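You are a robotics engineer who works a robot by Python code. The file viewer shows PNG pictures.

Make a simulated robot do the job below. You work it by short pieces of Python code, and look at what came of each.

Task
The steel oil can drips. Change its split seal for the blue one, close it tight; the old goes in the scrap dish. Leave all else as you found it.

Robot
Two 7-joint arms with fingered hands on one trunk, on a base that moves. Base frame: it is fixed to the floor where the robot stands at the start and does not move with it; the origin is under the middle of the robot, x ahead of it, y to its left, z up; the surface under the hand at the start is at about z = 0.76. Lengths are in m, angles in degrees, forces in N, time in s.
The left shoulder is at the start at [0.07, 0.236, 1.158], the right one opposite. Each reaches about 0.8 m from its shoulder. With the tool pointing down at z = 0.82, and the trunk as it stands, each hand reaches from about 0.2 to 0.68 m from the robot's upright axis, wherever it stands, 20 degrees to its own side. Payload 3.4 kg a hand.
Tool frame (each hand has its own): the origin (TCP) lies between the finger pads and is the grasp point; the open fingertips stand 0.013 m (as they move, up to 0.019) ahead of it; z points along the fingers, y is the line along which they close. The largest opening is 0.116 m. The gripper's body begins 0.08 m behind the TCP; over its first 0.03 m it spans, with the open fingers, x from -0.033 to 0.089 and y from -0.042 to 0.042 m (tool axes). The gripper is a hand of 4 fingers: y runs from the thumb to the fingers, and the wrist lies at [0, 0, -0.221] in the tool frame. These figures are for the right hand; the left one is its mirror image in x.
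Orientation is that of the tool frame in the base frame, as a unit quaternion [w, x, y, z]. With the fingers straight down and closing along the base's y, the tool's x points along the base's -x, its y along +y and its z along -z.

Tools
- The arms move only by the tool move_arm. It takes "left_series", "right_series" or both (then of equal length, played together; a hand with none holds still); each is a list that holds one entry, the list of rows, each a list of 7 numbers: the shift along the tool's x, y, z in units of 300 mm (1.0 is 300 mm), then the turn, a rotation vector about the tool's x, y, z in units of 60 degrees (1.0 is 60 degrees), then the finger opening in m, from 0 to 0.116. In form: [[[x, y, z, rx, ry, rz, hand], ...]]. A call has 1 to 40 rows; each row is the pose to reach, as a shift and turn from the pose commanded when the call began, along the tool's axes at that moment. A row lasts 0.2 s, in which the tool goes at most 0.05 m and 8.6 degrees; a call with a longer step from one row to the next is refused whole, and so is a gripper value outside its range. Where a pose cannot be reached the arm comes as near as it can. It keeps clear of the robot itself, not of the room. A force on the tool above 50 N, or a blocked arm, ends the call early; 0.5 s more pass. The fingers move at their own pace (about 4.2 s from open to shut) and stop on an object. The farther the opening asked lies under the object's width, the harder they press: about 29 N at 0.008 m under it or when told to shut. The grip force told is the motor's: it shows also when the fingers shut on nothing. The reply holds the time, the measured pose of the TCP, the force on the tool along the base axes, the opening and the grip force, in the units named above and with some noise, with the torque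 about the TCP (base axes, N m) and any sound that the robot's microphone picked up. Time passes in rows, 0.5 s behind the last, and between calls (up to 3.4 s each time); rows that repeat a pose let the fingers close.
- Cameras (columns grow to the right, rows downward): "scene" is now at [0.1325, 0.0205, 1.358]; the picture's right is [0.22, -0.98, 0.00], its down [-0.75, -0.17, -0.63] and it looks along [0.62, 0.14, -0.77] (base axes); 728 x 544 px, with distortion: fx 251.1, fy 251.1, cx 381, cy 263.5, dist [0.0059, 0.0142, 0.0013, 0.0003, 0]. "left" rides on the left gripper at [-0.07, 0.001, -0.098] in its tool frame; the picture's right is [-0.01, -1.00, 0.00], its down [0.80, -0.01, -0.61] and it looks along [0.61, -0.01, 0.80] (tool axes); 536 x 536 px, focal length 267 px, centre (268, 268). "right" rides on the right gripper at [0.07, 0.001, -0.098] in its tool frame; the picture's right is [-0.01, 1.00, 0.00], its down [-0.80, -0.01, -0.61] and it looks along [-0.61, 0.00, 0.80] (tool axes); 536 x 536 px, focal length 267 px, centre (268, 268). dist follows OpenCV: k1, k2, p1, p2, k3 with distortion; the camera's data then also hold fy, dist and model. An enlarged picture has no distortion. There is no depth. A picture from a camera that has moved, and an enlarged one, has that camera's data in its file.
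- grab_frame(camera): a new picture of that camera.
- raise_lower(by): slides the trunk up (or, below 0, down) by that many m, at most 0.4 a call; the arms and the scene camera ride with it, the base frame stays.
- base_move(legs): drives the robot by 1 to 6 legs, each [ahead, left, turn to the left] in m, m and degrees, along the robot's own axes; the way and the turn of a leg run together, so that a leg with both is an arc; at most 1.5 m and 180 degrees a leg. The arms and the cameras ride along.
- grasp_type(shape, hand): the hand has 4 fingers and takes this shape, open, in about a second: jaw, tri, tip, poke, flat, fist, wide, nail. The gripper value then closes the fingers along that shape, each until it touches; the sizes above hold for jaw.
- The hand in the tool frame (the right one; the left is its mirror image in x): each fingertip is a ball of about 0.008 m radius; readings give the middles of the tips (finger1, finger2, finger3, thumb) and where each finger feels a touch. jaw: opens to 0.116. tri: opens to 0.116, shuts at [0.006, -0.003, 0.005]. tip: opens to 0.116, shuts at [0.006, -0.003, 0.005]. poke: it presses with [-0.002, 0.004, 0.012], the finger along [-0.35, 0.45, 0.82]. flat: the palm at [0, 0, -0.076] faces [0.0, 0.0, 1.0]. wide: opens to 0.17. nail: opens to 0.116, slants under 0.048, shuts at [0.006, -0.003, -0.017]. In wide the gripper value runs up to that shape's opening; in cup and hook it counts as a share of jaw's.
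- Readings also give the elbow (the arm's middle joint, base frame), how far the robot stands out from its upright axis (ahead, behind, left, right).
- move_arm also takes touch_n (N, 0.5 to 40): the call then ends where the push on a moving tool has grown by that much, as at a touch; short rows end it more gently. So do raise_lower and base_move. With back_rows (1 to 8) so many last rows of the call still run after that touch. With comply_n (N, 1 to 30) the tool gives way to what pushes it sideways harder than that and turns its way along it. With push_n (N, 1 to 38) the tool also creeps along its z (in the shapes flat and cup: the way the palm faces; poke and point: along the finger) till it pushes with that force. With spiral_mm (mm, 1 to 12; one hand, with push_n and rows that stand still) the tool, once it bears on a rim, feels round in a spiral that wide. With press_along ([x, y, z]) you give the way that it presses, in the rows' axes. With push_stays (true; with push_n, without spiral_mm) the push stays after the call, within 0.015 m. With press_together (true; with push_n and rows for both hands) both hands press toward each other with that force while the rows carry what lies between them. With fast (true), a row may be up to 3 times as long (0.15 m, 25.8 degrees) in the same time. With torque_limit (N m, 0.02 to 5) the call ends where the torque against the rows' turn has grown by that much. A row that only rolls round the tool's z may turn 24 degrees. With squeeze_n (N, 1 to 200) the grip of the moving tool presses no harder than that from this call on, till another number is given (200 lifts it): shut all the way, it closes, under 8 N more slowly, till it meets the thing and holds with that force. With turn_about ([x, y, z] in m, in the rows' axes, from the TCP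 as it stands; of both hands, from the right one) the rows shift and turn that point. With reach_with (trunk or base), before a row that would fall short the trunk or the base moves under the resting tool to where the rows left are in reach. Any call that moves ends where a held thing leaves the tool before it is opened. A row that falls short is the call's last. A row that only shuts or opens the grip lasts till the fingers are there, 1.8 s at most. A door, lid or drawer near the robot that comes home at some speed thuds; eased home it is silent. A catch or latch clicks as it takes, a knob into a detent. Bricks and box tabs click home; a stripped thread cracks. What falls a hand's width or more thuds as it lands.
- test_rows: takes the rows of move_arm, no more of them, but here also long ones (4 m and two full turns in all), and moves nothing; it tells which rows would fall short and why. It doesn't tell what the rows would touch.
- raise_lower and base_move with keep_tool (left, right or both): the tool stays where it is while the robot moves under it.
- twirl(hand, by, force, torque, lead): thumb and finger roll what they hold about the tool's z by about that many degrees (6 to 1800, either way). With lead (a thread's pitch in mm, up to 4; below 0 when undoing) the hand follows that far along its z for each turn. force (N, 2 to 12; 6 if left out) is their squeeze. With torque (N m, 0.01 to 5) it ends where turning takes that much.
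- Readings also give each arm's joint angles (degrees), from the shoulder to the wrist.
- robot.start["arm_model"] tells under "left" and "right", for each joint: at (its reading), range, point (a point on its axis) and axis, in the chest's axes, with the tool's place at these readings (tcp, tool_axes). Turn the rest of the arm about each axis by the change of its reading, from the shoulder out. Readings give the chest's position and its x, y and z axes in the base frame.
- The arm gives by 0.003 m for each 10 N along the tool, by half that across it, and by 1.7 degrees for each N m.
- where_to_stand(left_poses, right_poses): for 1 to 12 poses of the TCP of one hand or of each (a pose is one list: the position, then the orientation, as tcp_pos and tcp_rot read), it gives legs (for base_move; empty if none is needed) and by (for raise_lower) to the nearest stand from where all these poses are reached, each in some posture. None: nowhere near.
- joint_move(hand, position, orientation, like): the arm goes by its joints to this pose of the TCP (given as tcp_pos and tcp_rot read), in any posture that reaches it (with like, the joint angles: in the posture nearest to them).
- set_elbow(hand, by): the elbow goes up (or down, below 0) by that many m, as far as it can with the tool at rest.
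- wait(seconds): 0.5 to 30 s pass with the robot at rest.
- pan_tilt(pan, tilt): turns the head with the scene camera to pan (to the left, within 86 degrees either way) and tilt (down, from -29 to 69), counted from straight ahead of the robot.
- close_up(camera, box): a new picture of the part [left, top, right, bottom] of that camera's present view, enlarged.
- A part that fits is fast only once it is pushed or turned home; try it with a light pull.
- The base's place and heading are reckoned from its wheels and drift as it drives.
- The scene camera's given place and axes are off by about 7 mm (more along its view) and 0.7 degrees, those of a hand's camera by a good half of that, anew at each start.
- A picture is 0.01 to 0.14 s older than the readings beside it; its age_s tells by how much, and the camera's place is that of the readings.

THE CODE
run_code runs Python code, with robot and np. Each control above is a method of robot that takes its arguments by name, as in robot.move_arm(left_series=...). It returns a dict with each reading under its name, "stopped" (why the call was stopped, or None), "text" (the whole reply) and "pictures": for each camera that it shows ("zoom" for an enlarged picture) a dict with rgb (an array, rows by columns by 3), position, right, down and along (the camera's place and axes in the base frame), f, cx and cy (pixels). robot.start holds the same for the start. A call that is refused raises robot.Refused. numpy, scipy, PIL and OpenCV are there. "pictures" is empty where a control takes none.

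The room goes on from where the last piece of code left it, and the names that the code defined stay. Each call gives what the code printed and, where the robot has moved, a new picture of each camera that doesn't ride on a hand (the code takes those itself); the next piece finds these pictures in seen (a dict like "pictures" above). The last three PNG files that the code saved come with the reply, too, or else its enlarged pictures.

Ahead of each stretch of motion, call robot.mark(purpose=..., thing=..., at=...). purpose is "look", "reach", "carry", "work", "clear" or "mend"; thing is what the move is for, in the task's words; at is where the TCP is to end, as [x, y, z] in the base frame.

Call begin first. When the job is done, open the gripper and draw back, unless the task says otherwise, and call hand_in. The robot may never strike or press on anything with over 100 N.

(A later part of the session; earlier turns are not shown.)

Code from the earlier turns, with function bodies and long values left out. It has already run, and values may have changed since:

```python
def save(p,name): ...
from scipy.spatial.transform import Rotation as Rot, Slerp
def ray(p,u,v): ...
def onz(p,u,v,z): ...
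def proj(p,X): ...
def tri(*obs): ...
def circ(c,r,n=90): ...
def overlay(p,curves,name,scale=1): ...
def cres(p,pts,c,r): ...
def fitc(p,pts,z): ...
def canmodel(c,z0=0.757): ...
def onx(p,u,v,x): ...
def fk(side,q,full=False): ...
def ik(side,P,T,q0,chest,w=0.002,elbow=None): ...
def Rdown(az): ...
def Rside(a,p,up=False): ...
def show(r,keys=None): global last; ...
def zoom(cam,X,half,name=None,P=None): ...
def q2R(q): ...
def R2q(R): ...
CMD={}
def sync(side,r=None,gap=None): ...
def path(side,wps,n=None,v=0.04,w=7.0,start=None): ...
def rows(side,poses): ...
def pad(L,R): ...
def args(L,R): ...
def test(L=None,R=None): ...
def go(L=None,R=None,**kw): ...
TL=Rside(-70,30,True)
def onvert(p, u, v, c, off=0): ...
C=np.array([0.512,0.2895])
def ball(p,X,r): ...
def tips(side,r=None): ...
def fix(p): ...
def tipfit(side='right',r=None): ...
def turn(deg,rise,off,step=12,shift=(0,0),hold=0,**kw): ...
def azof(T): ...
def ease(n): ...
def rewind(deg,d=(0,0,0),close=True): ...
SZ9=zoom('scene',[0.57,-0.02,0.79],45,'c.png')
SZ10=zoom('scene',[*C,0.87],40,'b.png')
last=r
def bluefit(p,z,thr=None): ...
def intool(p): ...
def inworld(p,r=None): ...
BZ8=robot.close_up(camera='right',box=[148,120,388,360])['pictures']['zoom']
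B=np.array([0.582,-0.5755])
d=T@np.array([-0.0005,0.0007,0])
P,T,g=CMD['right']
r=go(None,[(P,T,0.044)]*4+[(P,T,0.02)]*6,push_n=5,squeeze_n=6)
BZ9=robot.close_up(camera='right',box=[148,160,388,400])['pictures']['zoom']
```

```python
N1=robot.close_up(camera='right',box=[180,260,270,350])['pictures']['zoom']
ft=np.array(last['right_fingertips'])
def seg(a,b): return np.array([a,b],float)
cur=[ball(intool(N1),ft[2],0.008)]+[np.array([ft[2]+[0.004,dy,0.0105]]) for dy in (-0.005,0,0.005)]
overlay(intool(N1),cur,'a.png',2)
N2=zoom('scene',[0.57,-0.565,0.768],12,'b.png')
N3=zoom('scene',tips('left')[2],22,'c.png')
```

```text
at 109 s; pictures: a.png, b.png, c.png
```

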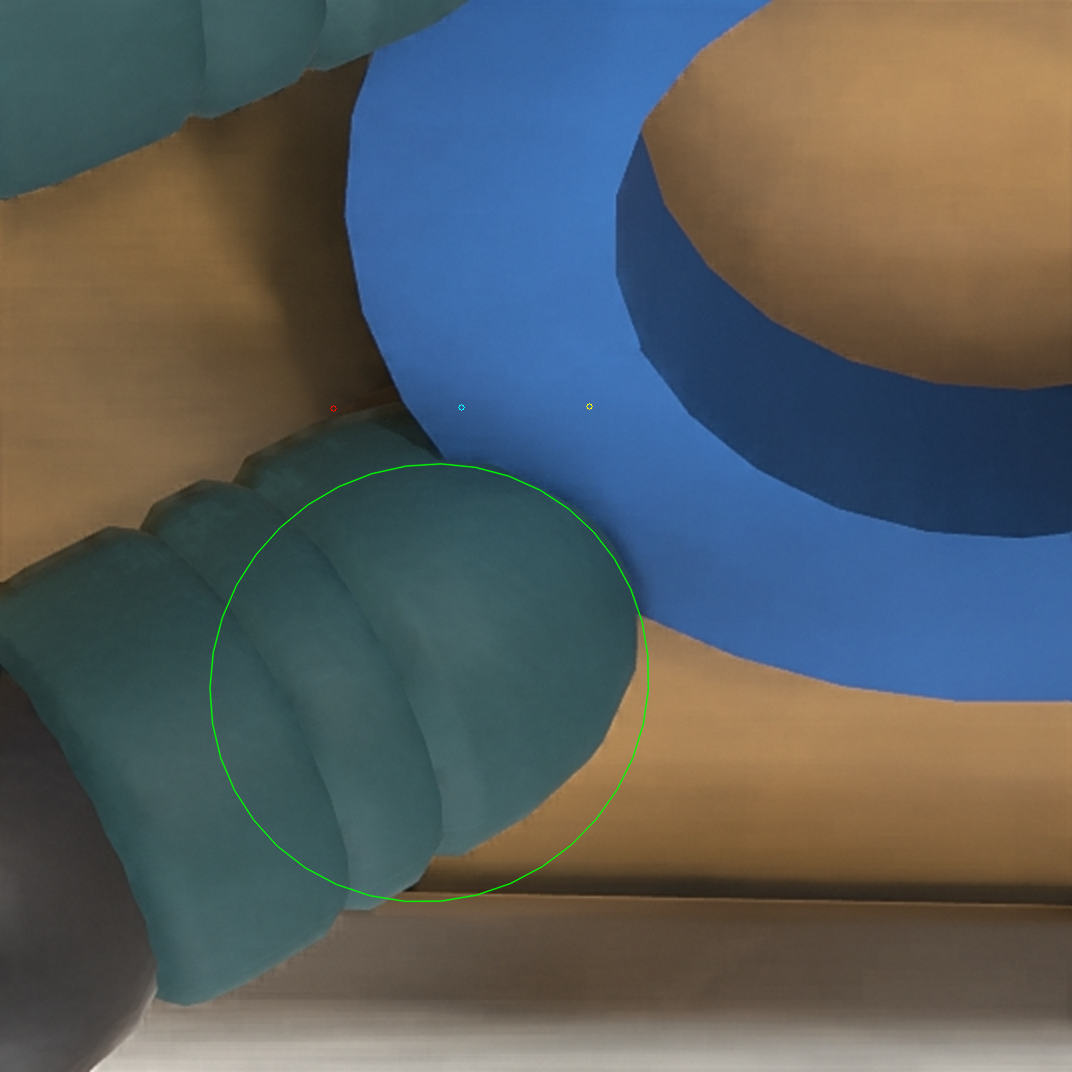

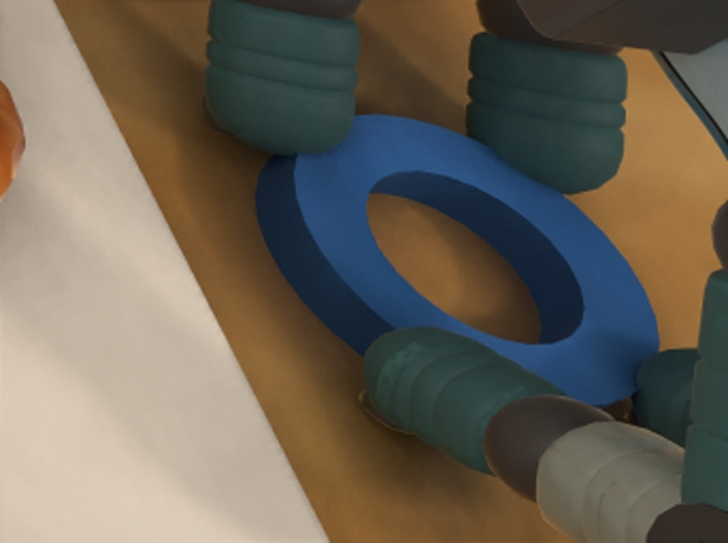

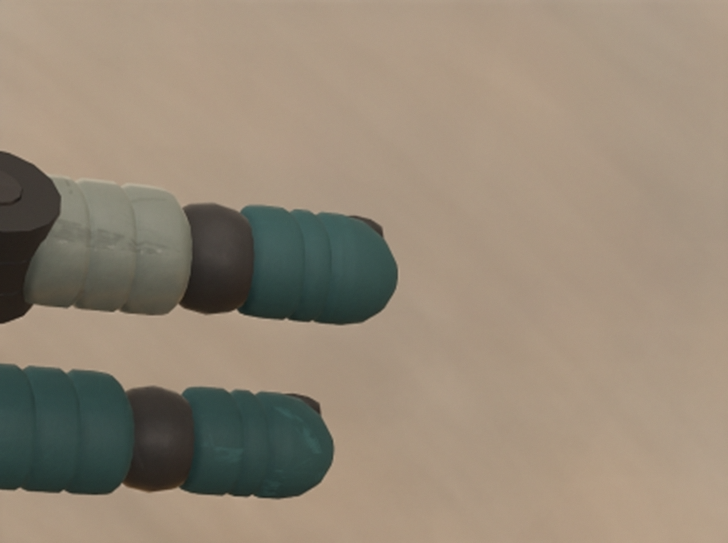

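```python
P,T,g=CMD['right']
r=go(None,[(P+T@np.array([-0.0008,0,0]),T,0.037)]*8,push_n=9,squeeze_n=12); print(r['right_fingertips'],tipfit())
BZ9=robot.close_up(camera='right',box=[148,160,388,400])['pictures']['zoom']; save(BZ9,'a.png')
for z in (-0.019,-0.017,-0.015): print(z,bluefit(intool(BZ9),z))
N2=zoom('scene',[0.575,-0.57,0.768],16,'b.png')
```

```text
t 112.3 stopped None
left [0.5196, 0.2402, 1.0396] [0.287, 0.707, -0.5, 0.41] F [-0.5, 0.9, -0.2] T [0.02, -0.01, 0.04] gap 0.1158 g 0.0 q [36.5, 104.4, -43.3, 123.3, -24.1, 47.0, 13.0] el [0.1712, 0.5155, 1.2099]
right [0.5794, -0.5749, 0.7521] [-0.005, 0.708, -0.706, 0.002] F [-0.4, -0.4, 7.4] T [0.14, -0.02, 0.01] gap 0.034 g 0.0 q [65.2, 59.6, -88.9, 40.5, -81.8, 67.0, -21.4] el [0.3241, -0.4502, 1.0854]
   left_mean force: [-0.04, -0.1, -0.15]
   right_mean force: [-0.37, -0.75, 6.61]
   right_touch: [-, [-0.0168, 0.0238, -0.0083], [-0.0171, -0.025, -0.0071], -]
   right joints allow a turn about the tool's z of: [190.0, -150.0]
   robot x, y, heading: [0.1103, 0.0087, -0.4]
   stands out: [0.55, 0.263, 0.574, 0.678]
   chest position: [0.1104, 0.0096, 1.1545]
[[0.0184, 0.0235, -0.0179], [-0.0191, 0.0246, -0.0174], [-0.0192, -0.0254, -0.0167], [0.0178, -0.0255, -0.0168]] [-0.0009 -0.0006  0.031 ]
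-0.019 [(array([ 0.0043, -0.0005,  0.0205]), 0.0029), (array([ 0.0043, -0.0001,  0.0126]), 0.0002)]
-0.017 [(array([ 0.0026, -0.0006,  0.021 ]), 0.003), (array([ 0.0026, -0.0002,  0.0129]), 0.0002)]
-0.015 [(array([ 0.001 , -0.0006,  0.0215]), 0.003), (array([ 0.0009, -0.0002,  0.0132]), 0.0002)]
at 112 s; pictures: scene, a.png, b.png
```

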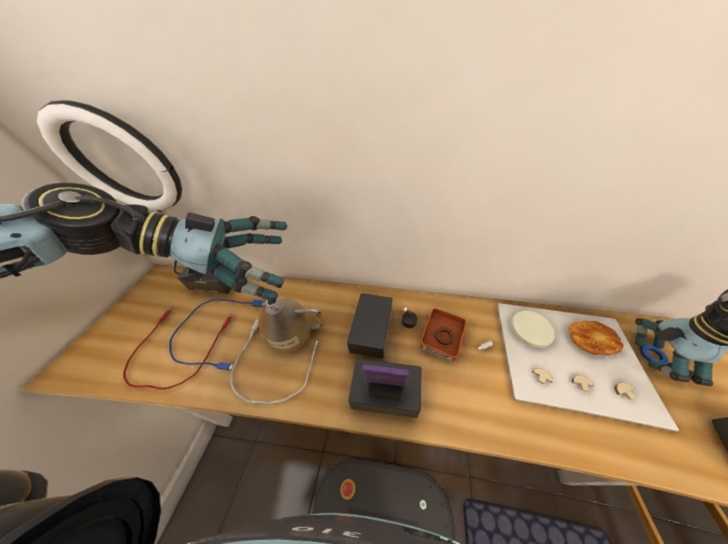

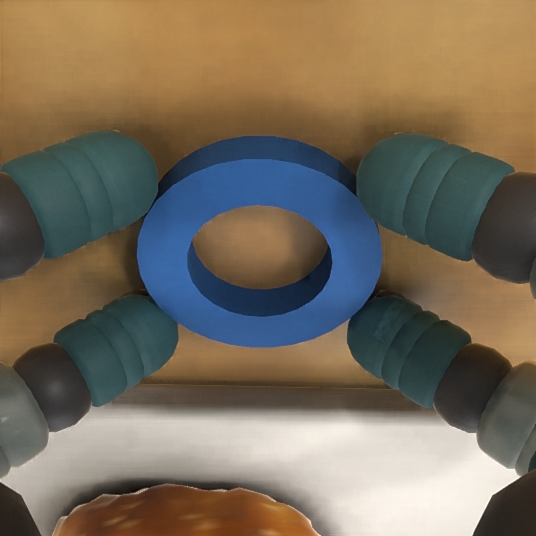

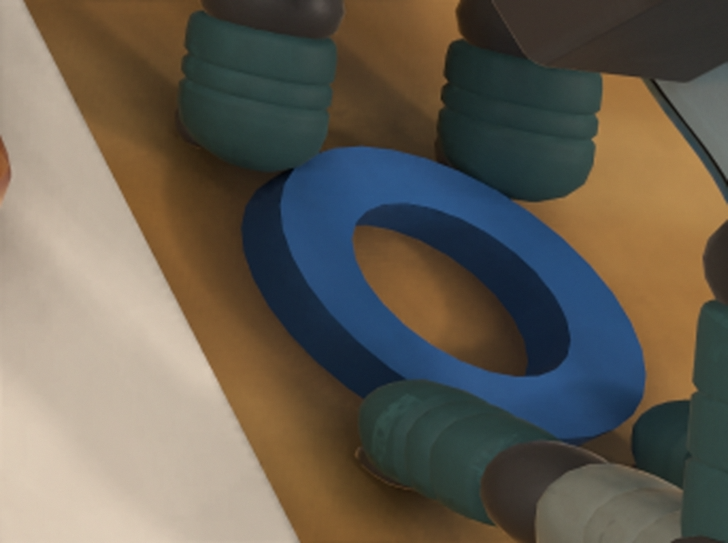

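```python
P,T,g=CMD['right']; T2=T@Rot.from_euler('y',-0.7,degrees=True).as_matrix()
r=go(None,[(P-[0,0,0.0008],T2,0.037),(P-[0,0,0.0018],T2,0.025),(P-[0,0,0.0024],T2,0.025),(P-[0,0,0.0024],T2,0.025)],squeeze_n=9); print(r['right_fingertips'],tipfit())
BZ9=robot.close_up(camera='right',box=[148,160,388,400])['pictures']['zoom']; save(BZ9,'a.png')
for z in (-0.019,-0.017,-0.015): print(z,bluefit(intool(BZ9),z))
N2=zoom('scene',[0.575,-0.57,0.768],16,'b.png')
```

```text
t 113.9 stopped None
left [0.5194, 0.2405, 1.0397] [0.288, 0.706, -0.5, 0.41] F [-0.1, -0.4, 0.1] T [0.0, -0.03, 0.01] gap 0.1158 g 0.0 q [36.5, 104.4, -43.3, 123.4, -24.1, 47.0, 13.0] el [0.1712, 0.5155, 1.2099]
right [0.5799, -0.5756, 0.7514] [-0.008, 0.708, -0.706, -0.003] F [-0.3, 0.6, 7.3] T [0.01, 0.01, 0.02] gap 0.0273 g 9.2 q [64.8, 58.7, -88.5, 38.7, -81.1, 67.2, -22.6] el [0.3288, -0.446, 1.0844]
   right_touch: [[0.0157, 0.0152, -0.0165], [-0.016, 0.0169, -0.0153], [-0.0155, -0.0176, -0.016], [0.0142, -0.0173, -0.0175]]
   right joints allow a turn about the tool's z of: [190.0, -150.0]
   robot x, y, heading: [0.1103, 0.0087, -0.4]
   stands out: [0.549, 0.263, 0.574, 0.679]
   chest position: [0.1103, 0.0099, 1.1545]
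[[0.0192, 0.0192, -0.0189], [-0.0186, 0.0221, -0.0185], [-0.0194, -0.0219, -0.0179], [0.0179, -0.0197, -0.0192]] [-0.0016  0.0001  0.028 ]
-0.019 [(array([ 0.0022, -0.0005,  0.0202]), 0.0035), (array([ 0.0021, -0.0003,  0.0128]), 0.0003)]
-0.017 [(array([ 0.0005, -0.0006,  0.0207]), 0.0035), (array([ 0.0004, -0.0003,  0.0131]), 0.0003)]
-0.015 [(array([-0.0012, -0.0006,  0.0212]), 0.0036), (array([-0.0013, -0.0004,  0.0135]), 0.0003)]
at 114 s; pictures: scene, a.png, b.png
```

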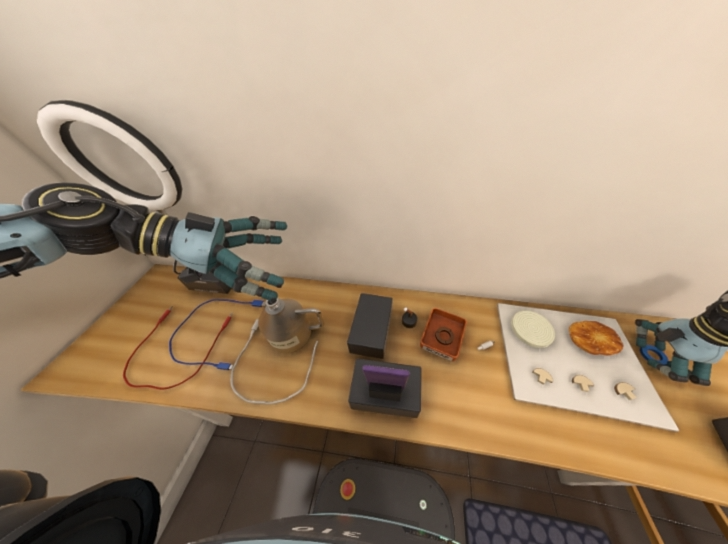

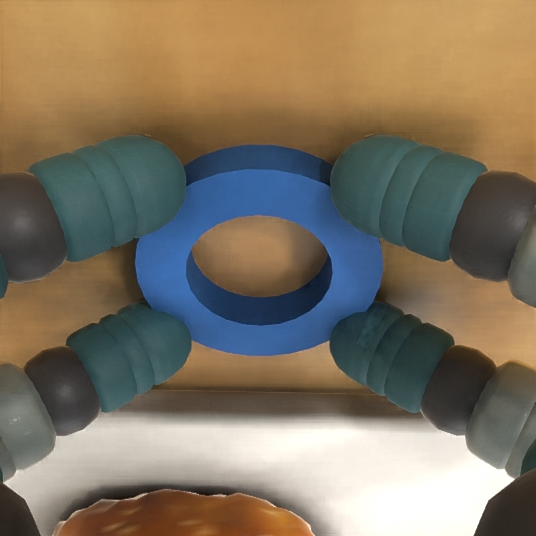

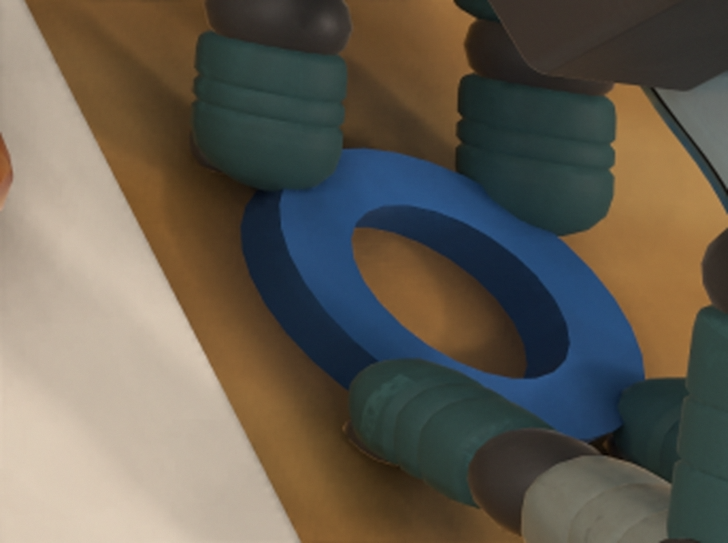

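```python
robot.mark(purpose='carry',thing='blue seal',at=[0.512,0.289,0.882])
P,T,g=CMD['right']
r=go(None,[(P+[0,0,z],T,g) for z in (0.005,0.012,0.020,0.028,0.036)])
print(r['right_fingertips'],tipfit())
def ringcheck(name='a.png'):
    p=robot.close_up(camera='right',box=[148,160,388,400])['pictures']['zoom']; save(p,name)
    for z in (-0.017,-0.015): print(z,bluefit(intool(p),z)[1])
    return p
BZ10=ringcheck()
N2=zoom('scene',[0.575,-0.57,0.79],20,'b.png')
```

```text
t 115.9 stopped None
left [0.5205, 0.2399, 1.0398] [0.288, 0.707, -0.5, 0.41] F [0.4, 0.1, 0.3] T [-0.01, 0.0, 0.04] gap 0.1158 g 0.1 q [36.6, 104.5, -43.3, 123.4, -24.0, 47.0, 12.9] el [0.1712, 0.5155, 1.2099]
right [0.5808, -0.5737, 0.7821] [-0.006, 0.708, -0.706, -0.002] F [0.4, 0.2, -0.6] T [0.01, -0.03, -0.02] gap 0.0269 g 6.6 q [68.7, 63.6, -88.5, 46.8, -83.7, 70.5, -18.6] el [0.3124, -0.4598, 1.1058]
   right_touch: [[0.0151, 0.0147, -0.0171], [-0.0161, 0.0159, -0.0157], [-0.0154, -0.0178, -0.0164], [0.0141, -0.0176, -0.0153]]
   right joints allow a turn about the tool's z of: [190.0, -150.0]
   robot x, y, heading: [0.1103, 0.0087, -0.4]
   stands out: [0.549, 0.263, 0.572, 0.678]
   chest position: [0.1102, 0.0098, 1.1553]
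[[0.0192, 0.0192, -0.0189], [-0.0198, 0.0211, -0.0182], [-0.0196, -0.0227, -0.0168], [0.0193, -0.0207, -0.0177]] [-0.0013 -0.0008  0.0286]
-0.017 (array([ 0.0015, -0.0001,  0.0128]), 0.0013)
-0.015 (array([-0.0002, -0.0002,  0.0131]), 0.0013)
at 116 s; pictures: scene, a.png, b.png
```

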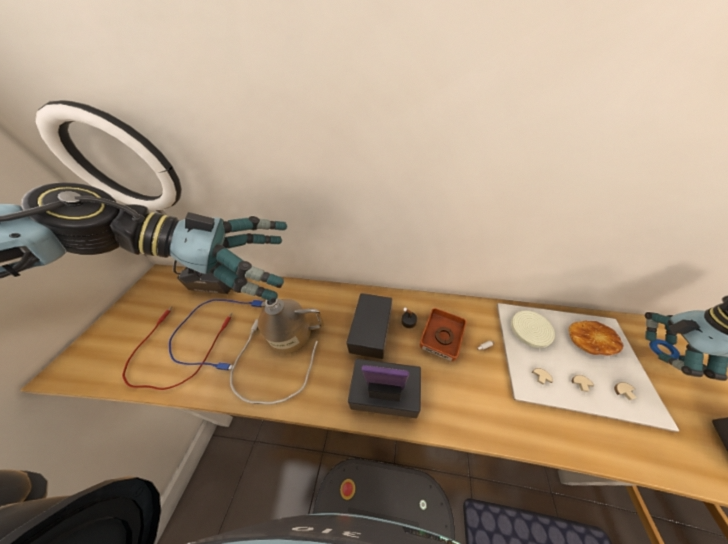

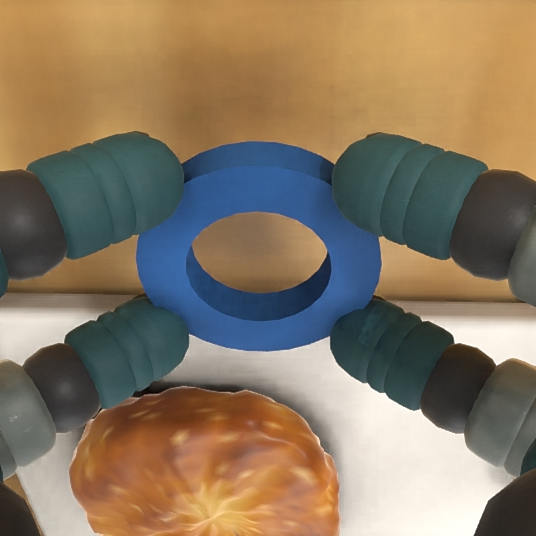

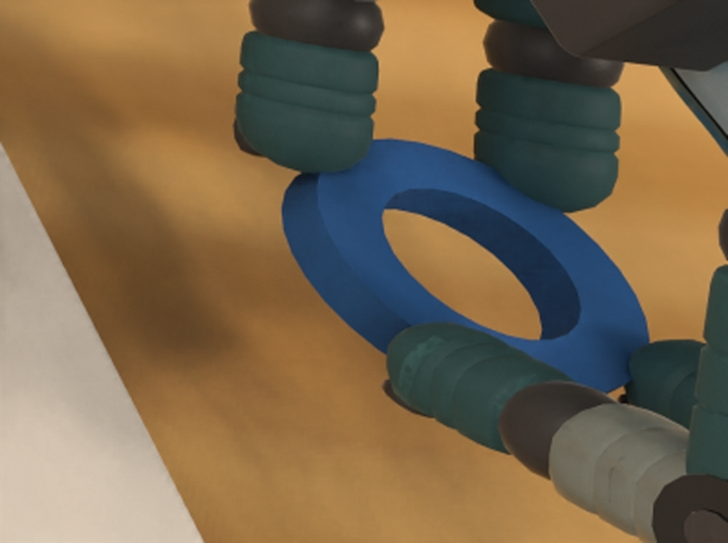

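```python
sync('right'); P,T,g=CMD['right']
Rp=path('right',[([0.583,-0.50,0.803],Rdown(-90),g),([0.588,-0.29,0.803],Rdown(-90),g),([0.59,-0.205,0.792],Rdown(-90),g)],v=0.03)
r=go(None,Rp); print(r['right_fingertips'],tipfit())
BZ11=ringcheck()
```

```text
t 120.0 stopped None
left [0.5206, 0.2407, 1.0401] [0.288, 0.707, -0.5, 0.41] F [-0.1, -0.7, 0.8] T [0.01, 0.0, -0.01] gap 0.1158 g 0.1 q [36.7, 104.6, -43.3, 123.5, -23.9, 47.1, 12.9] el [0.1675, 0.5127, 1.2061]
right [0.5909, -0.2056, 0.7919] [0.0, 0.708, -0.707, -0.003] F [0.9, -0.6, 0.6] T [0.0, -0.02, 0.0] gap 0.0269 g 6.9 q [72.4, 47.0, -91.4, 94.3, -103.1, 76.7, 48.6] el [0.3754, -0.411, 1.09]
   right_touch: [[0.0152, 0.0147, -0.0163], [-0.0161, 0.0166, -0.0169], [-0.0155, -0.0183, -0.0158], [0.0146, -0.0166, -0.0163]]
   right joints allow a turn about the tool's z of: [120.0, -220.0]
   robot x, y, heading: [0.1103, 0.0087, -0.4]
   stands out: [0.557, 0.263, 0.574, 0.481]
   chest position: [0.1109, 0.0099, 1.154]
[[0.0192, 0.0192, -0.0189], [-0.0198, 0.0211, -0.0182], [-0.0196, -0.0227, -0.0168], [0.0193, -0.0207, -0.0177]] [-0.0013 -0.0008  0.0286]
-0.017 (array([0.0024, 0.0003, 0.0123]), 0.0042)
-0.015 (array([0.0007, 0.0003, 0.0126]), 0.0043)
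at 120 s; pictures: scene, a.png
```

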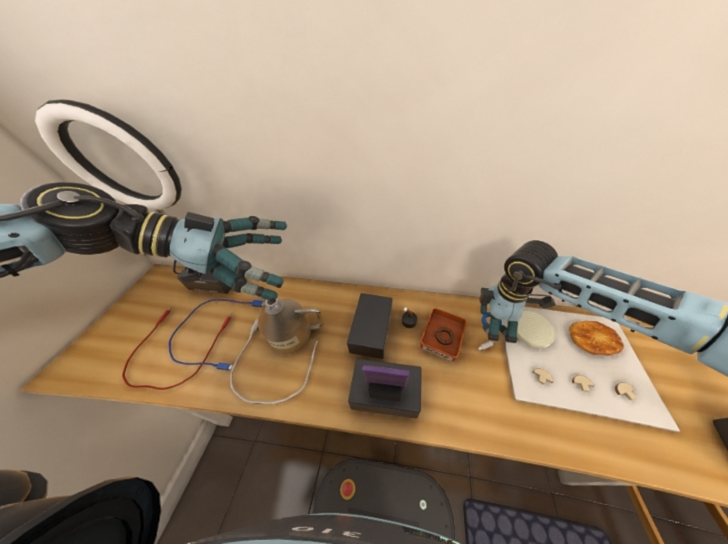

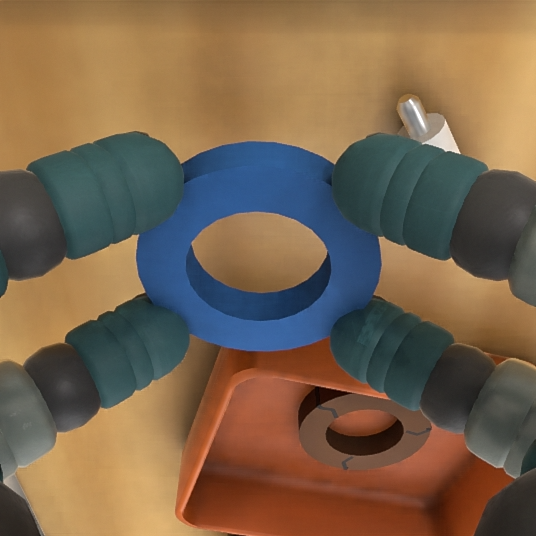

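```python
r=robot.base_move(legs=[[-0.053,0.154,0]],keep_tool='right'); show(r); print(r['right_fingertips'],tipfit())
BZ12=ringcheck()
SZ13=zoom('scene',[*C,0.87],40,'b.png')
SZ14=zoom('scene',[0.57,-0.02,0.79],45,'c.png')
```

```text
t 124.0 stopped None
left [0.4687, 0.3995, 1.0407] [0.288, 0.705, -0.501, 0.41] F [-0.2, 0.5, 0.8] T [-0.03, 0.02, 0.0] gap 0.1158 g 0.0 q [36.6, 104.6, -43.4, 123.5, -23.9, 47.0, 12.8] el [0.1205, 0.6748, 1.2096]
right [0.5867, -0.2019, 0.7918] [-0.002, -0.706, 0.708, -0.001] F [0.6, -0.1, 0.1] T [0.02, 0.03, 0.01] gap 0.0269 g 6.2 q [73.2, 52.7, -90.0, 71.5, -95.7, 74.3, 19.2] el [0.3005, -0.27, 1.1027]
   right_touch: [[0.0141, 0.0151, -0.0158], [-0.0154, 0.0166, -0.0166], [-0.0161, -0.0184, -0.0164], [0.014, -0.0166, -0.016]]
   robot x, y, heading: [0.0548, 0.1679, -0.5]
   stands out: [0.611, 0.263, 0.573, 0.497]
   chest position: [0.0574, 0.1717, 1.1554]
[[0.0186, 0.0188, -0.0179], [-0.0198, 0.0211, -0.0182], [-0.0186, -0.0237, -0.0182], [0.0193, -0.0207, -0.0177]] [-0.0016 -0.001   0.0285]
-0.017 (array([ 0.0017, -0.0004,  0.0129]), 0.0004)
-0.015 (array([ 0.    , -0.0004,  0.0132]), 0.0004)
at 124 s; pictures: scene, a.png, b.png, c.png
```

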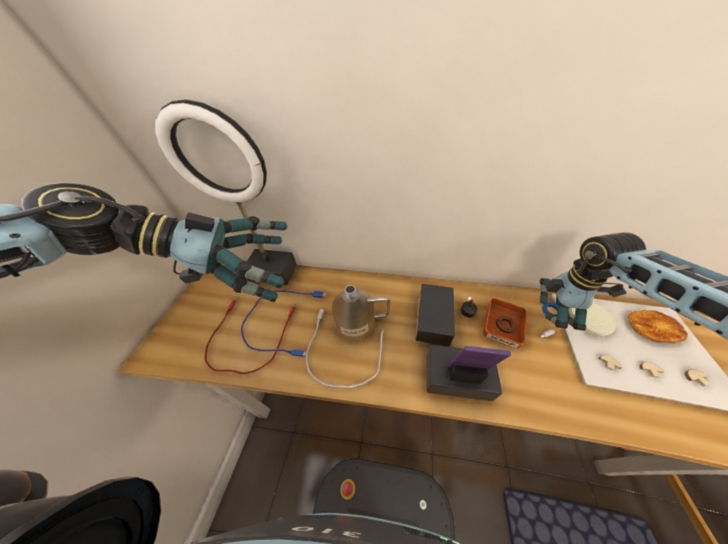

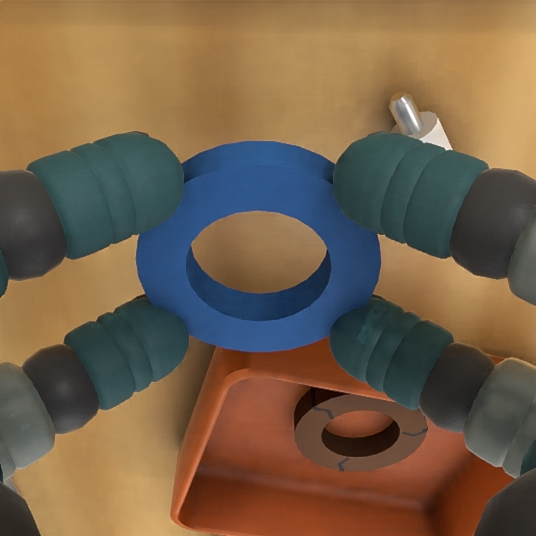

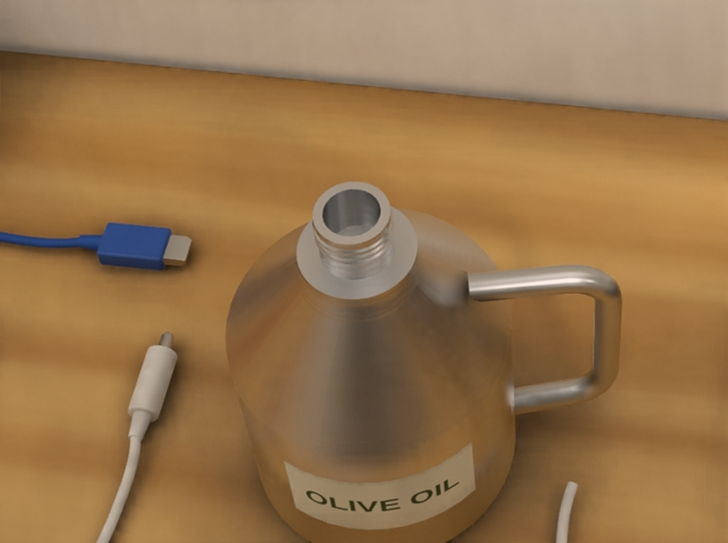

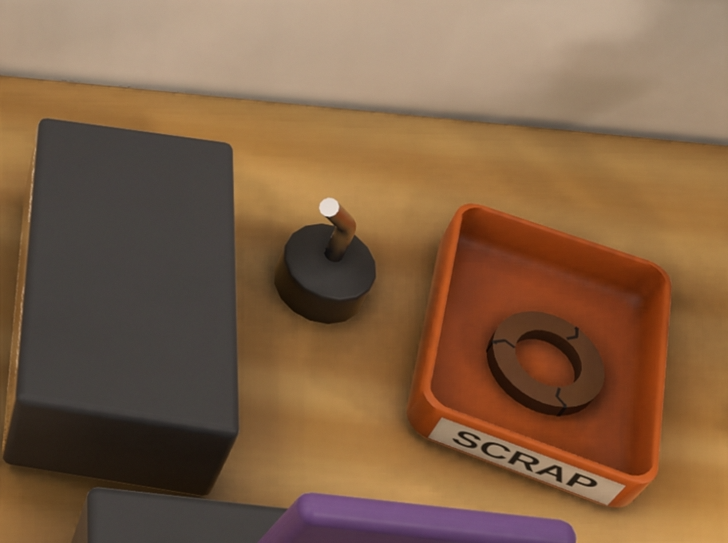

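```python
a=onz(SZ10,354,210,0.905); b=onz(SZ13,351,209,0.905); print(a,b)
a2=onz(SZ9,329,252,0.78); b2=onz(SZ14,330,257,0.78); print(a2,b2); DCAP=b2-a2
C2=np.array([0.512,0.2895])+(b-a)[:2]; print(C2)
sync('right'); sync('left'); g=CMD['right'][2]
Rp=path('right',[([0.575,-0.10,0.855],Rdown(-87),g),([0.545,0.12,0.912],Rdown(-78),g),([0.52,0.24,0.925],Rdown(-72),g),([*C2,0.920],Rdown(-70),g)],v=0.032)
GL=np.array([*C2,0.805])
Lp=path('left',[(GL-0.11*TL[:,2],TL,0.116)],n=10)
test(Lp,Rp)
r=go(Lp,Rp); print(r['right_fingertips'],tipfit())
BZ13=ringcheck()
LZ2=zoom('left',[*C2,0.915],60,'b.png')
SZ15=zoom('scene',[*C2,0.91],24,'c.png')
```

```text
[0.5125 0.2908 0.905 ] [0.5126 0.2909 0.905 ]
[ 0.5847 -0.0092  0.78  ] [ 0.5834 -0.0092  0.78  ]
[0.5121 0.2896]
every row is in reach
left fingertips at the last pose, as now bent (base frame): [[0.415, 0.361, 0.841], [0.421, 0.343, 0.874], [0.545, 0.388, 0.874], [0.539, 0.406, 0.841]]
right fingertips at the last pose, as now bent (base frame): [[0.502, 0.266, 0.94], [0.487, 0.301, 0.94], [0.528, 0.316, 0.94], [0.539, 0.279, 0.94]]
t 128.6 stopped None
left [0.4783, 0.3779, 0.858] [0.288, 0.709, -0.497, 0.41] F [0.6, -1.1, -0.2] T [-0.01, 0.03, -0.02] gap 0.1158 g 0.0 q [23.7, 83.5, -55.3, 112.3, -34.4, 33.8, -3.5] el [0.1659, 0.6742, 1.1133]
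right [0.5143, 0.2893, 0.92] [0.0, 0.818, -0.575, 0.0] F [-0.3, -0.3, 0.5] T [0.01, 0.01, 0.01] gap 0.0269 g 5.3 q [86.3, -10.6, -87.5, 61.2, -94.6, 90.9, 51.3] el [0.3851, 0.0093, 1.1407]
   right_touch: [[0.0135, 0.0153, -0.0163], [-0.0161, 0.0159, -0.0168], [-0.0149, -0.0176, -0.0158], [0.0141, -0.017, -0.0161]]
   left joints allow a turn about the tool's z of: [190.0, -180.0]
   right joints allow a turn about the tool's z of: [120.0, -220.0]
   robot x, y, heading: [0.0548, 0.1678, -0.5]
   stands out: [0.536, 0.263, 0.572, 0.295]
   chest position: [0.0579, 0.1719, 1.1562]
[[0.0195, 0.0194, -0.0192], [-0.019, 0.022, -0.0176], [-0.0186, -0.0226, -0.0166], [0.0193, -0.0207, -0.0177]] [-0.0009 -0.0003  0.0286]
-0.017 (array([ 0.0017, -0.0003,  0.0128]), 0.0004)
-0.015 (array([-0.    , -0.0003,  0.0131]), 0.0004)
at 129 s; pictures: scene, a.png, b.png, c.png
```

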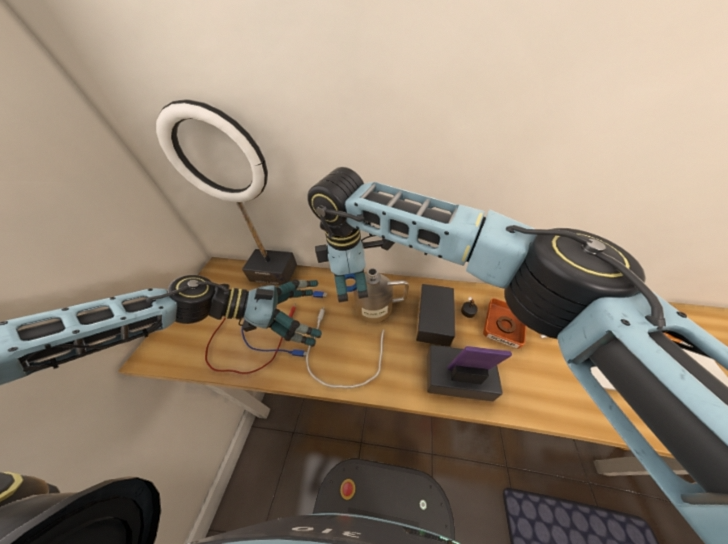

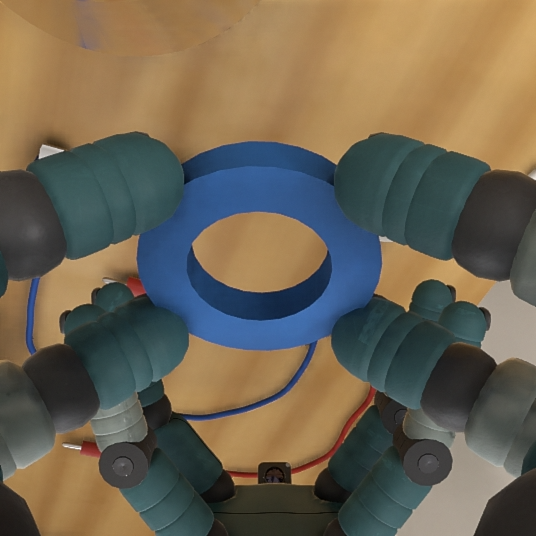

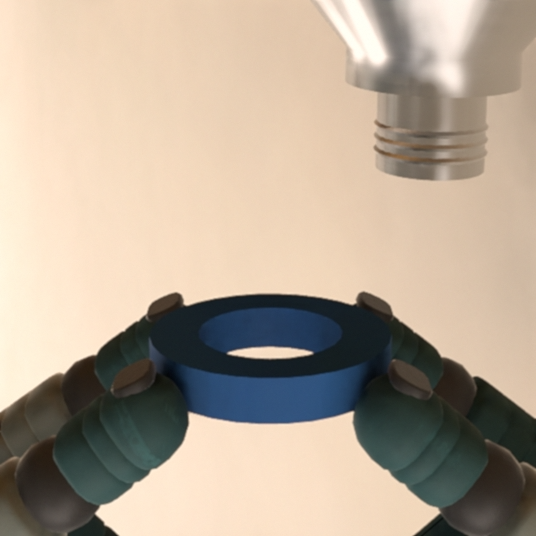

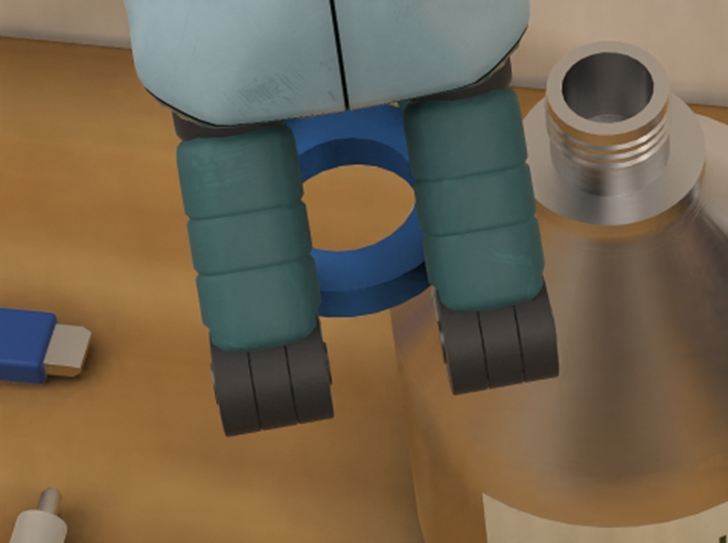

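```python
S8=robot.grab_frame(camera='scene')['pictures']['scene']
n=onz(SZ15,608,88,0.905); print(n, n[:2]-[0.5126,0.2909],np.linalg.norm(n[:2]-[0.5126,0.2909]))
print(tri((SZ15,608,88),(LZ2,430,170)))
SZ16=zoom('scene',[0.55,0.26,0.82],65,'a.png',S8)
R4=robot.grab_frame(camera='right')['pictures']['right']; save(R4,'b.png')
L4=robot.grab_frame(camera='left')['pictures']['left']; save(L4,'c.png')
```

```text
[0.568  0.2501 0.905 ] [ 0.0554 -0.0408] 0.06881789047568018
(array([0.5655, 0.25  , 0.9091]), [0.0008, 0.0008])
at 129 s; pictures: a.png, b.png, c.png
```

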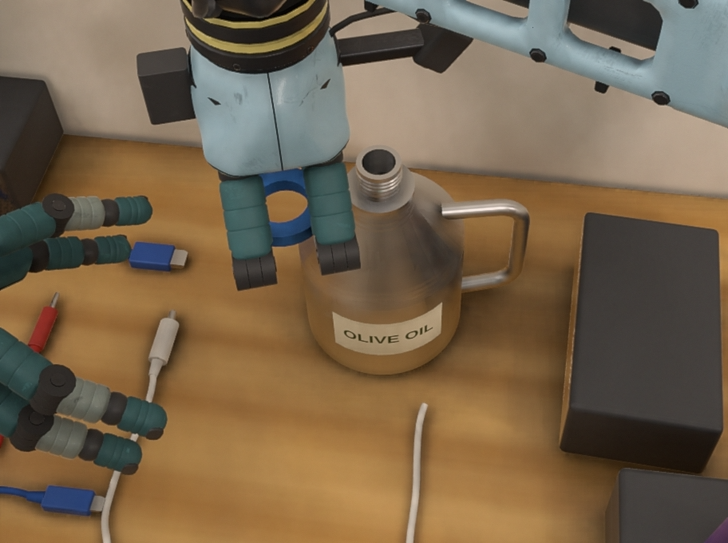

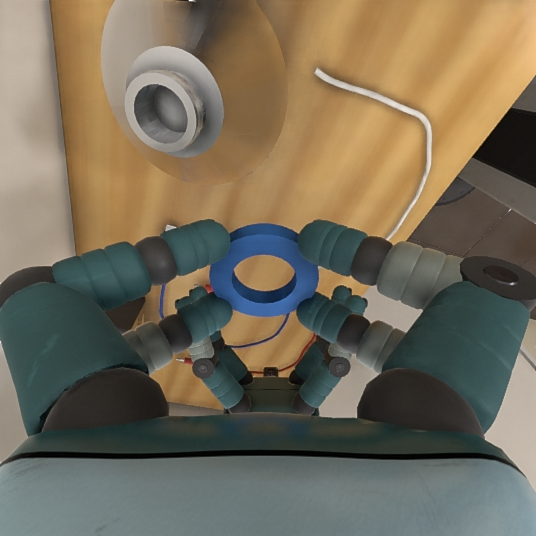

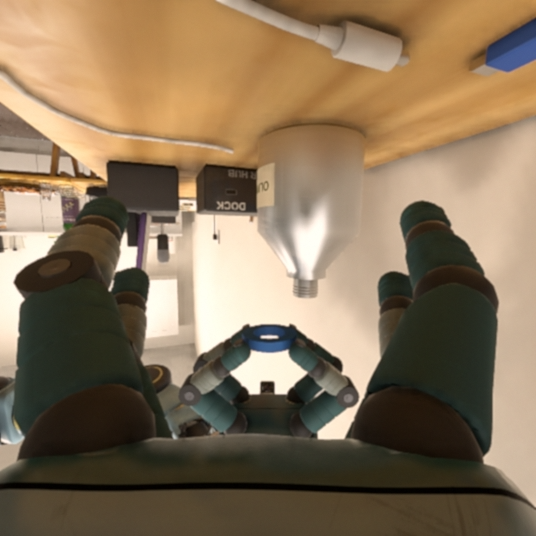

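```python
NZ=robot.close_up(camera='right',box=[115,45,235,165])['pictures']['zoom']
C3=np.array([0.567,0.249])
overlay(inworld(NZ),[circ([*C3,0.9085],0.0126),circ([*C3,0.888],0.02)],'a.png',2)
for n,(u,v,off) in dict(ringbot=(270,376,.0224),ringtop=(270,423,.0224),L=(148,340,0),R=(392,340,0)).items(): print(n,onvert(LZ2,u,v,[0.5143,0.2900],off))
for n,(u,v,off) in dict(necktop=(430,181,.0126),seat=(434,96,.02),L=(375,168,0),R=(485,168,0)).items(): print(n,onvert(LZ2,u,v,C3,off))
```

```text
ringbot [0.5047 0.3103 0.9266]
ringtop [0.5047 0.3103 0.9348]
L [0.4913 0.2811 0.9293]
R [0.5336 0.2975 0.9288]
necktop [0.5609 0.26   0.9095]
seat [0.5578 0.2668 0.8892]
L [0.5557 0.2429 0.9101]
R [0.5779 0.2549 0.9091]
at 129 s; pictures: a.png
```

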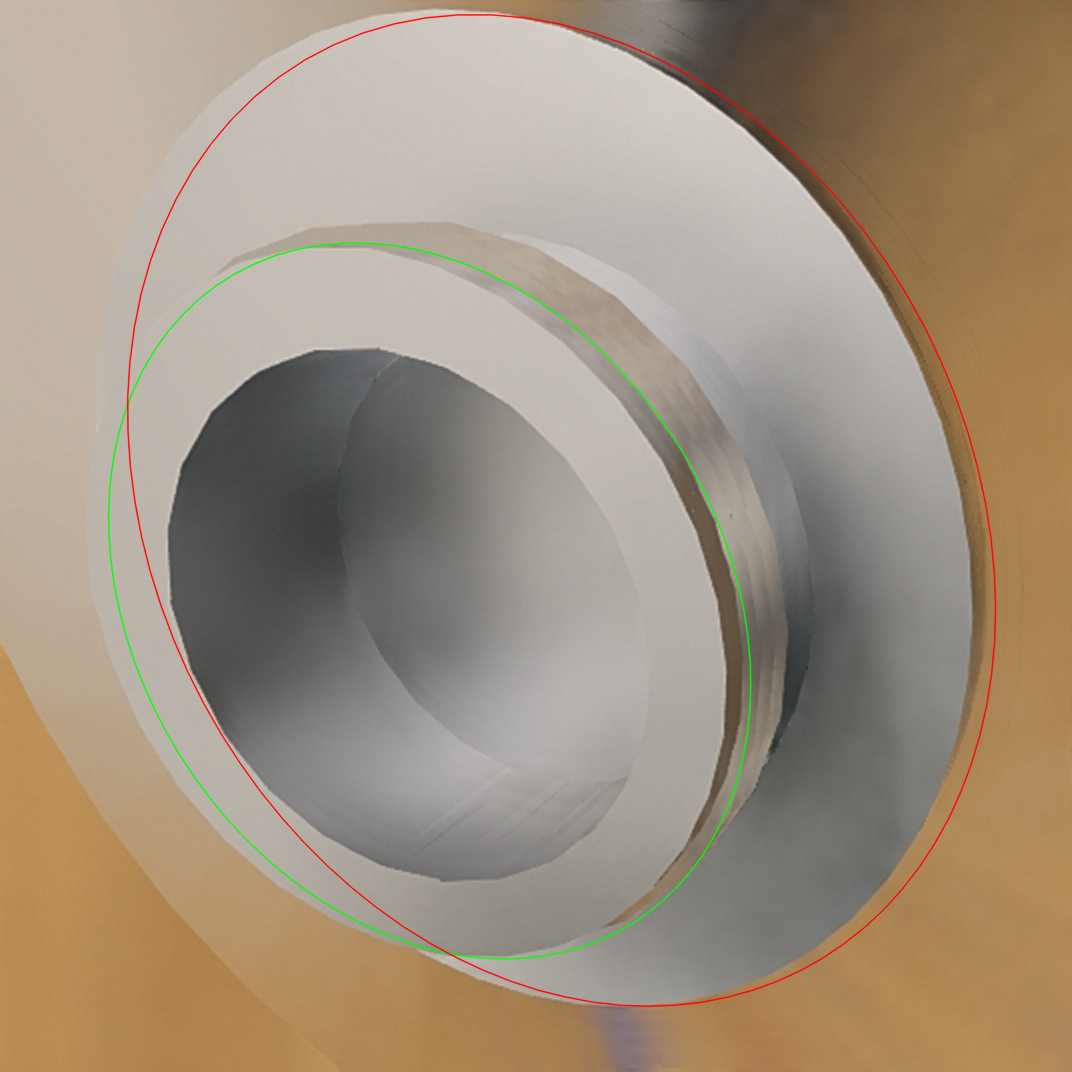

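```python
robot.mark(purpose='carry',thing='blue seal',at=[0.568,0.249,0.883])
C3=np.array([0.5678,0.2493])
sync('right'); g=CMD['right'][2]
r=go(None,path('right',[([0.560,0.2545,0.915],Rdown(-70),g),([0.5675,0.2485,0.9065],Rdown(-70),g)],n=5)); print(r['right_fingertips'],tipfit())
def alignviews():
    global A1,A2,A3
    A1=robot.close_up(camera='right',box=[188,180,348,340])['pictures']['zoom']
    t=np.array(last['right_tcp_pos']); T=q2R(last['right_tcp_rot']); c=t+T@[-0.0008,-0.0003,-0.0142]
    overlay(inworld(A1),[circ([*c[:2],0.9085],0.0125),circ(c,0.01335),circ([*c[:2],0.888],0.02),circ([*c[:2],0.9085],0.0092)],'a.png',2)
    A2=zoom('left',[*C3,0.91],45,'b.png'); A3=zoom('scene',[*C3,0.91],20,'c.png')
alignviews()
```

```text
t 130.8 stopped None
left [0.4782, 0.3781, 0.858] [0.288, 0.709, -0.497, 0.41] F [0.1, 0.2, -0.5] T [0.04, -0.01, 0.0] gap 0.1158 g 0.0 q [23.6, 83.5, -55.3, 112.3, -34.3, 33.8, -3.6] el [0.1651, 0.6727, 1.1147]
right [0.5674, 0.249, 0.9089] [-0.001, 0.821, -0.571, 0.001] F [0.1, 0.4, -0.2] T [0.02, 0.02, 0.02] gap 0.0269 g 4.5 q [85.8, -7.9, -88.1, 53.3, -94.9, 89.2, 40.2] el [0.3906, -0.0044, 1.1386]
   right_touch: [[0.0139, 0.0149, -0.0162], [-0.0161, 0.0163, -0.0157], [-0.0157, -0.0179, -0.0159], [0.0139, -0.0168, -0.0165]]
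   right joints allow a turn about the tool's z of: [130.0, -210.0]
   robot x, y, heading: [0.0549, 0.1678, -0.5]
   stands out: [0.59, 0.263, 0.572, 0.293]
   chest position: [0.0579, 0.1719, 1.1562]
[[0.0195, 0.0194, -0.0192], [-0.019, 0.022, -0.0176], [-0.0188, -0.0224, -0.018], [0.0193, -0.0207, -0.0177]] [-0.0009 -0.0003  0.0286]
at 131 s; pictures: scene, a.png, b.png, c.png
```

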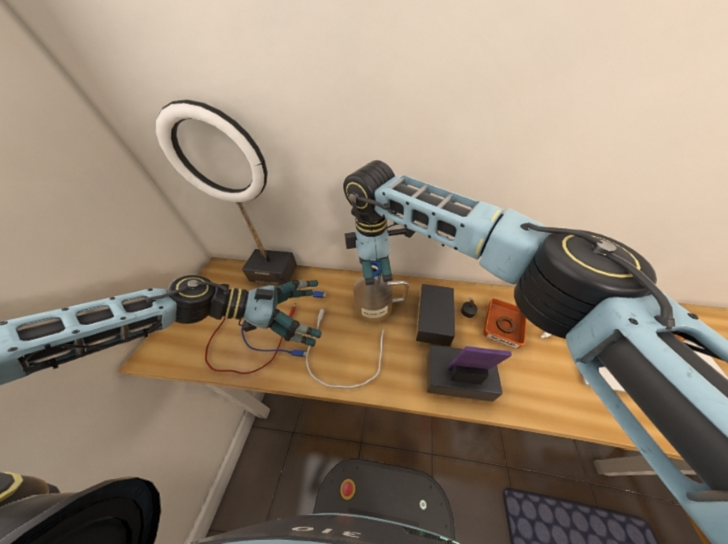

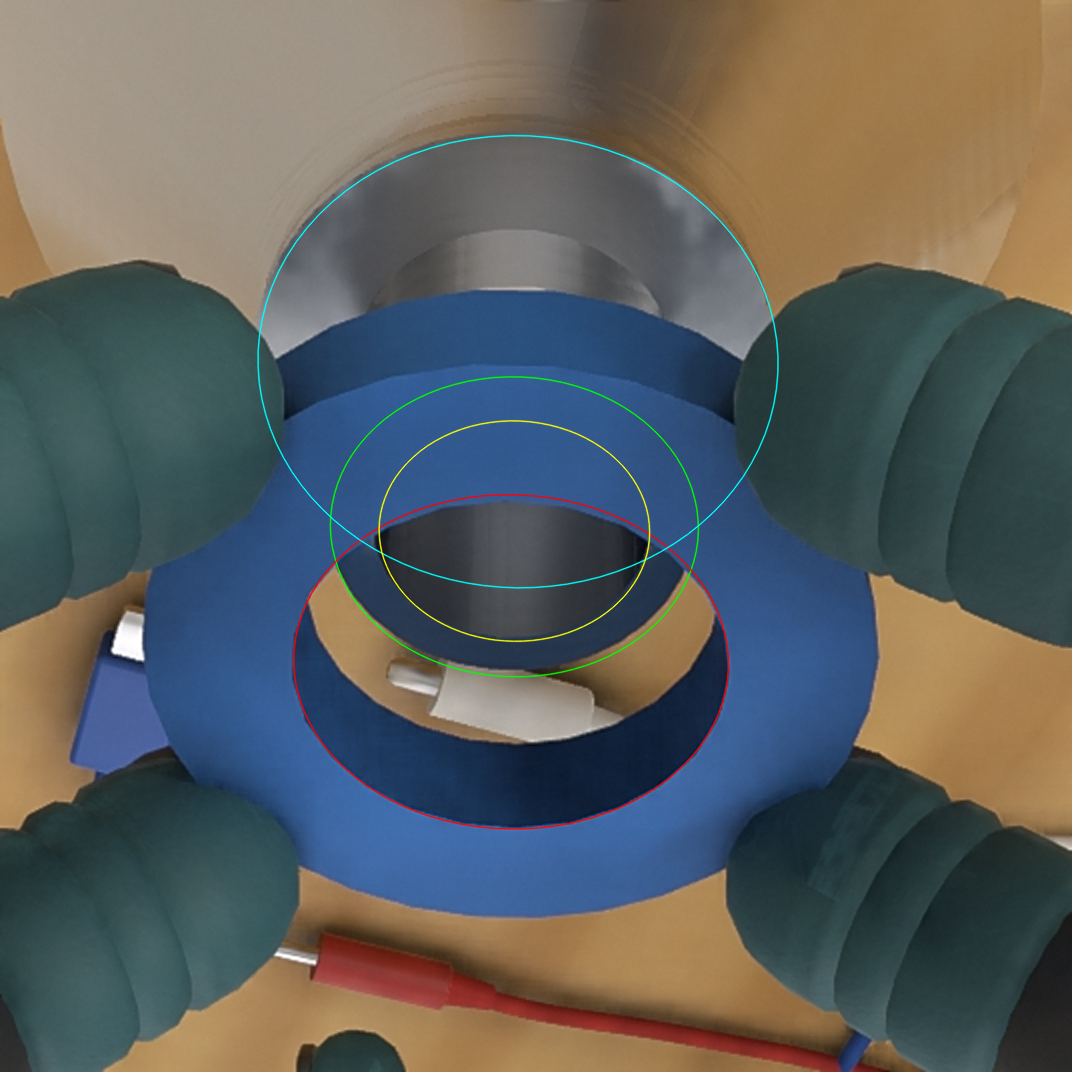

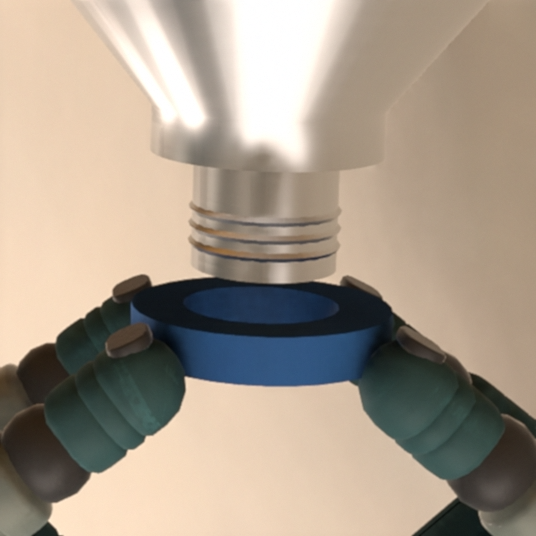

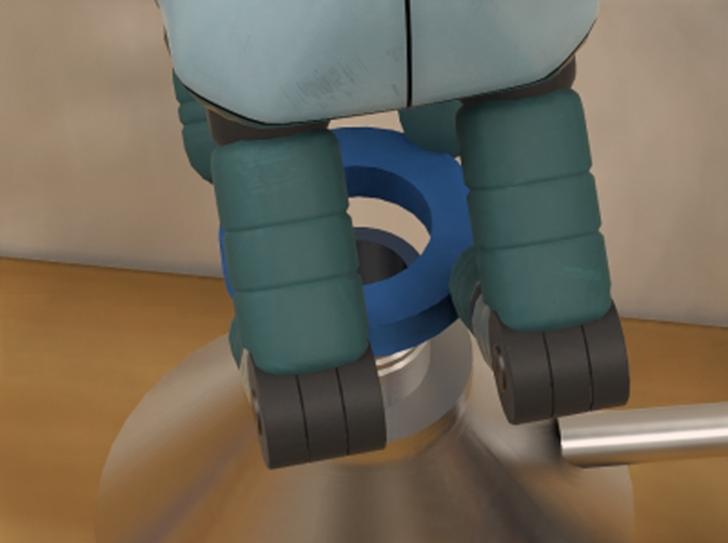

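```python
sync('right'); P,T,g=CMD['right']
d=T@np.array([0.0004,0,0])
r=go(None,[(P+d-[0,0,0.0025*i],T,g) for i in range(1,13)],touch_n=2.5); print(r['right_fingertips'],tipfit())
alignviews()
```

```text
t 134.0 stopped stopped in row 12 (right hand): the force on the tool changed by as much as was asked; the commanded pose now lies on the row's line, as far along as the tool got
left [0.4783, 0.378, 0.858] [0.288, 0.709, -0.497, 0.41] F [0.1, 1.1, 0.6] T [0.04, 0.0, -0.02] gap 0.1158 g 0.0 q [23.6, 83.5, -55.3, 112.2, -34.3, 33.9, -3.5] el [0.1648, 0.6772, 1.1134]
right [0.5672, 0.2498, 0.882] [-0.001, 0.821, -0.571, 0.001] F [0.7, 0.1, 1.2] T [0.03, 0.02, 0.01] gap 0.0266 g 6.7 q [83.2, -8.3, -89.8, 52.2, -96.2, 86.5, 39.8] el [0.3868, -0.0028, 1.1257]
   right_touch: [[0.0144, 0.0152, -0.0164], [-0.0159, 0.017, -0.0167], [-0.0157, -0.0194, -0.016], [0.0142, -0.0168, -0.016]]
   right joints allow a turn about the tool's z of: [130.0, -210.0]
   robot x, y, heading: [0.0548, 0.1678, -0.5]
   stands out: [0.589, 0.263, 0.572, 0.294]
   chest position: [0.0578, 0.1718, 1.1562]
   stopped in row 12 (right hand): the force on the tool changed by as much as was asked; the commanded pose now lies on the row's line, as far along as the tool got
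[[0.0193, 0.0195, -0.0198], [-0.019, 0.022, -0.0176], [-0.0188, -0.0224, -0.018], [0.0191, -0.0197, -0.0178]] [-0.0013 -0.0001  0.0283]
at 134 s; pictures: scene, a.png, b.png, c.png
```

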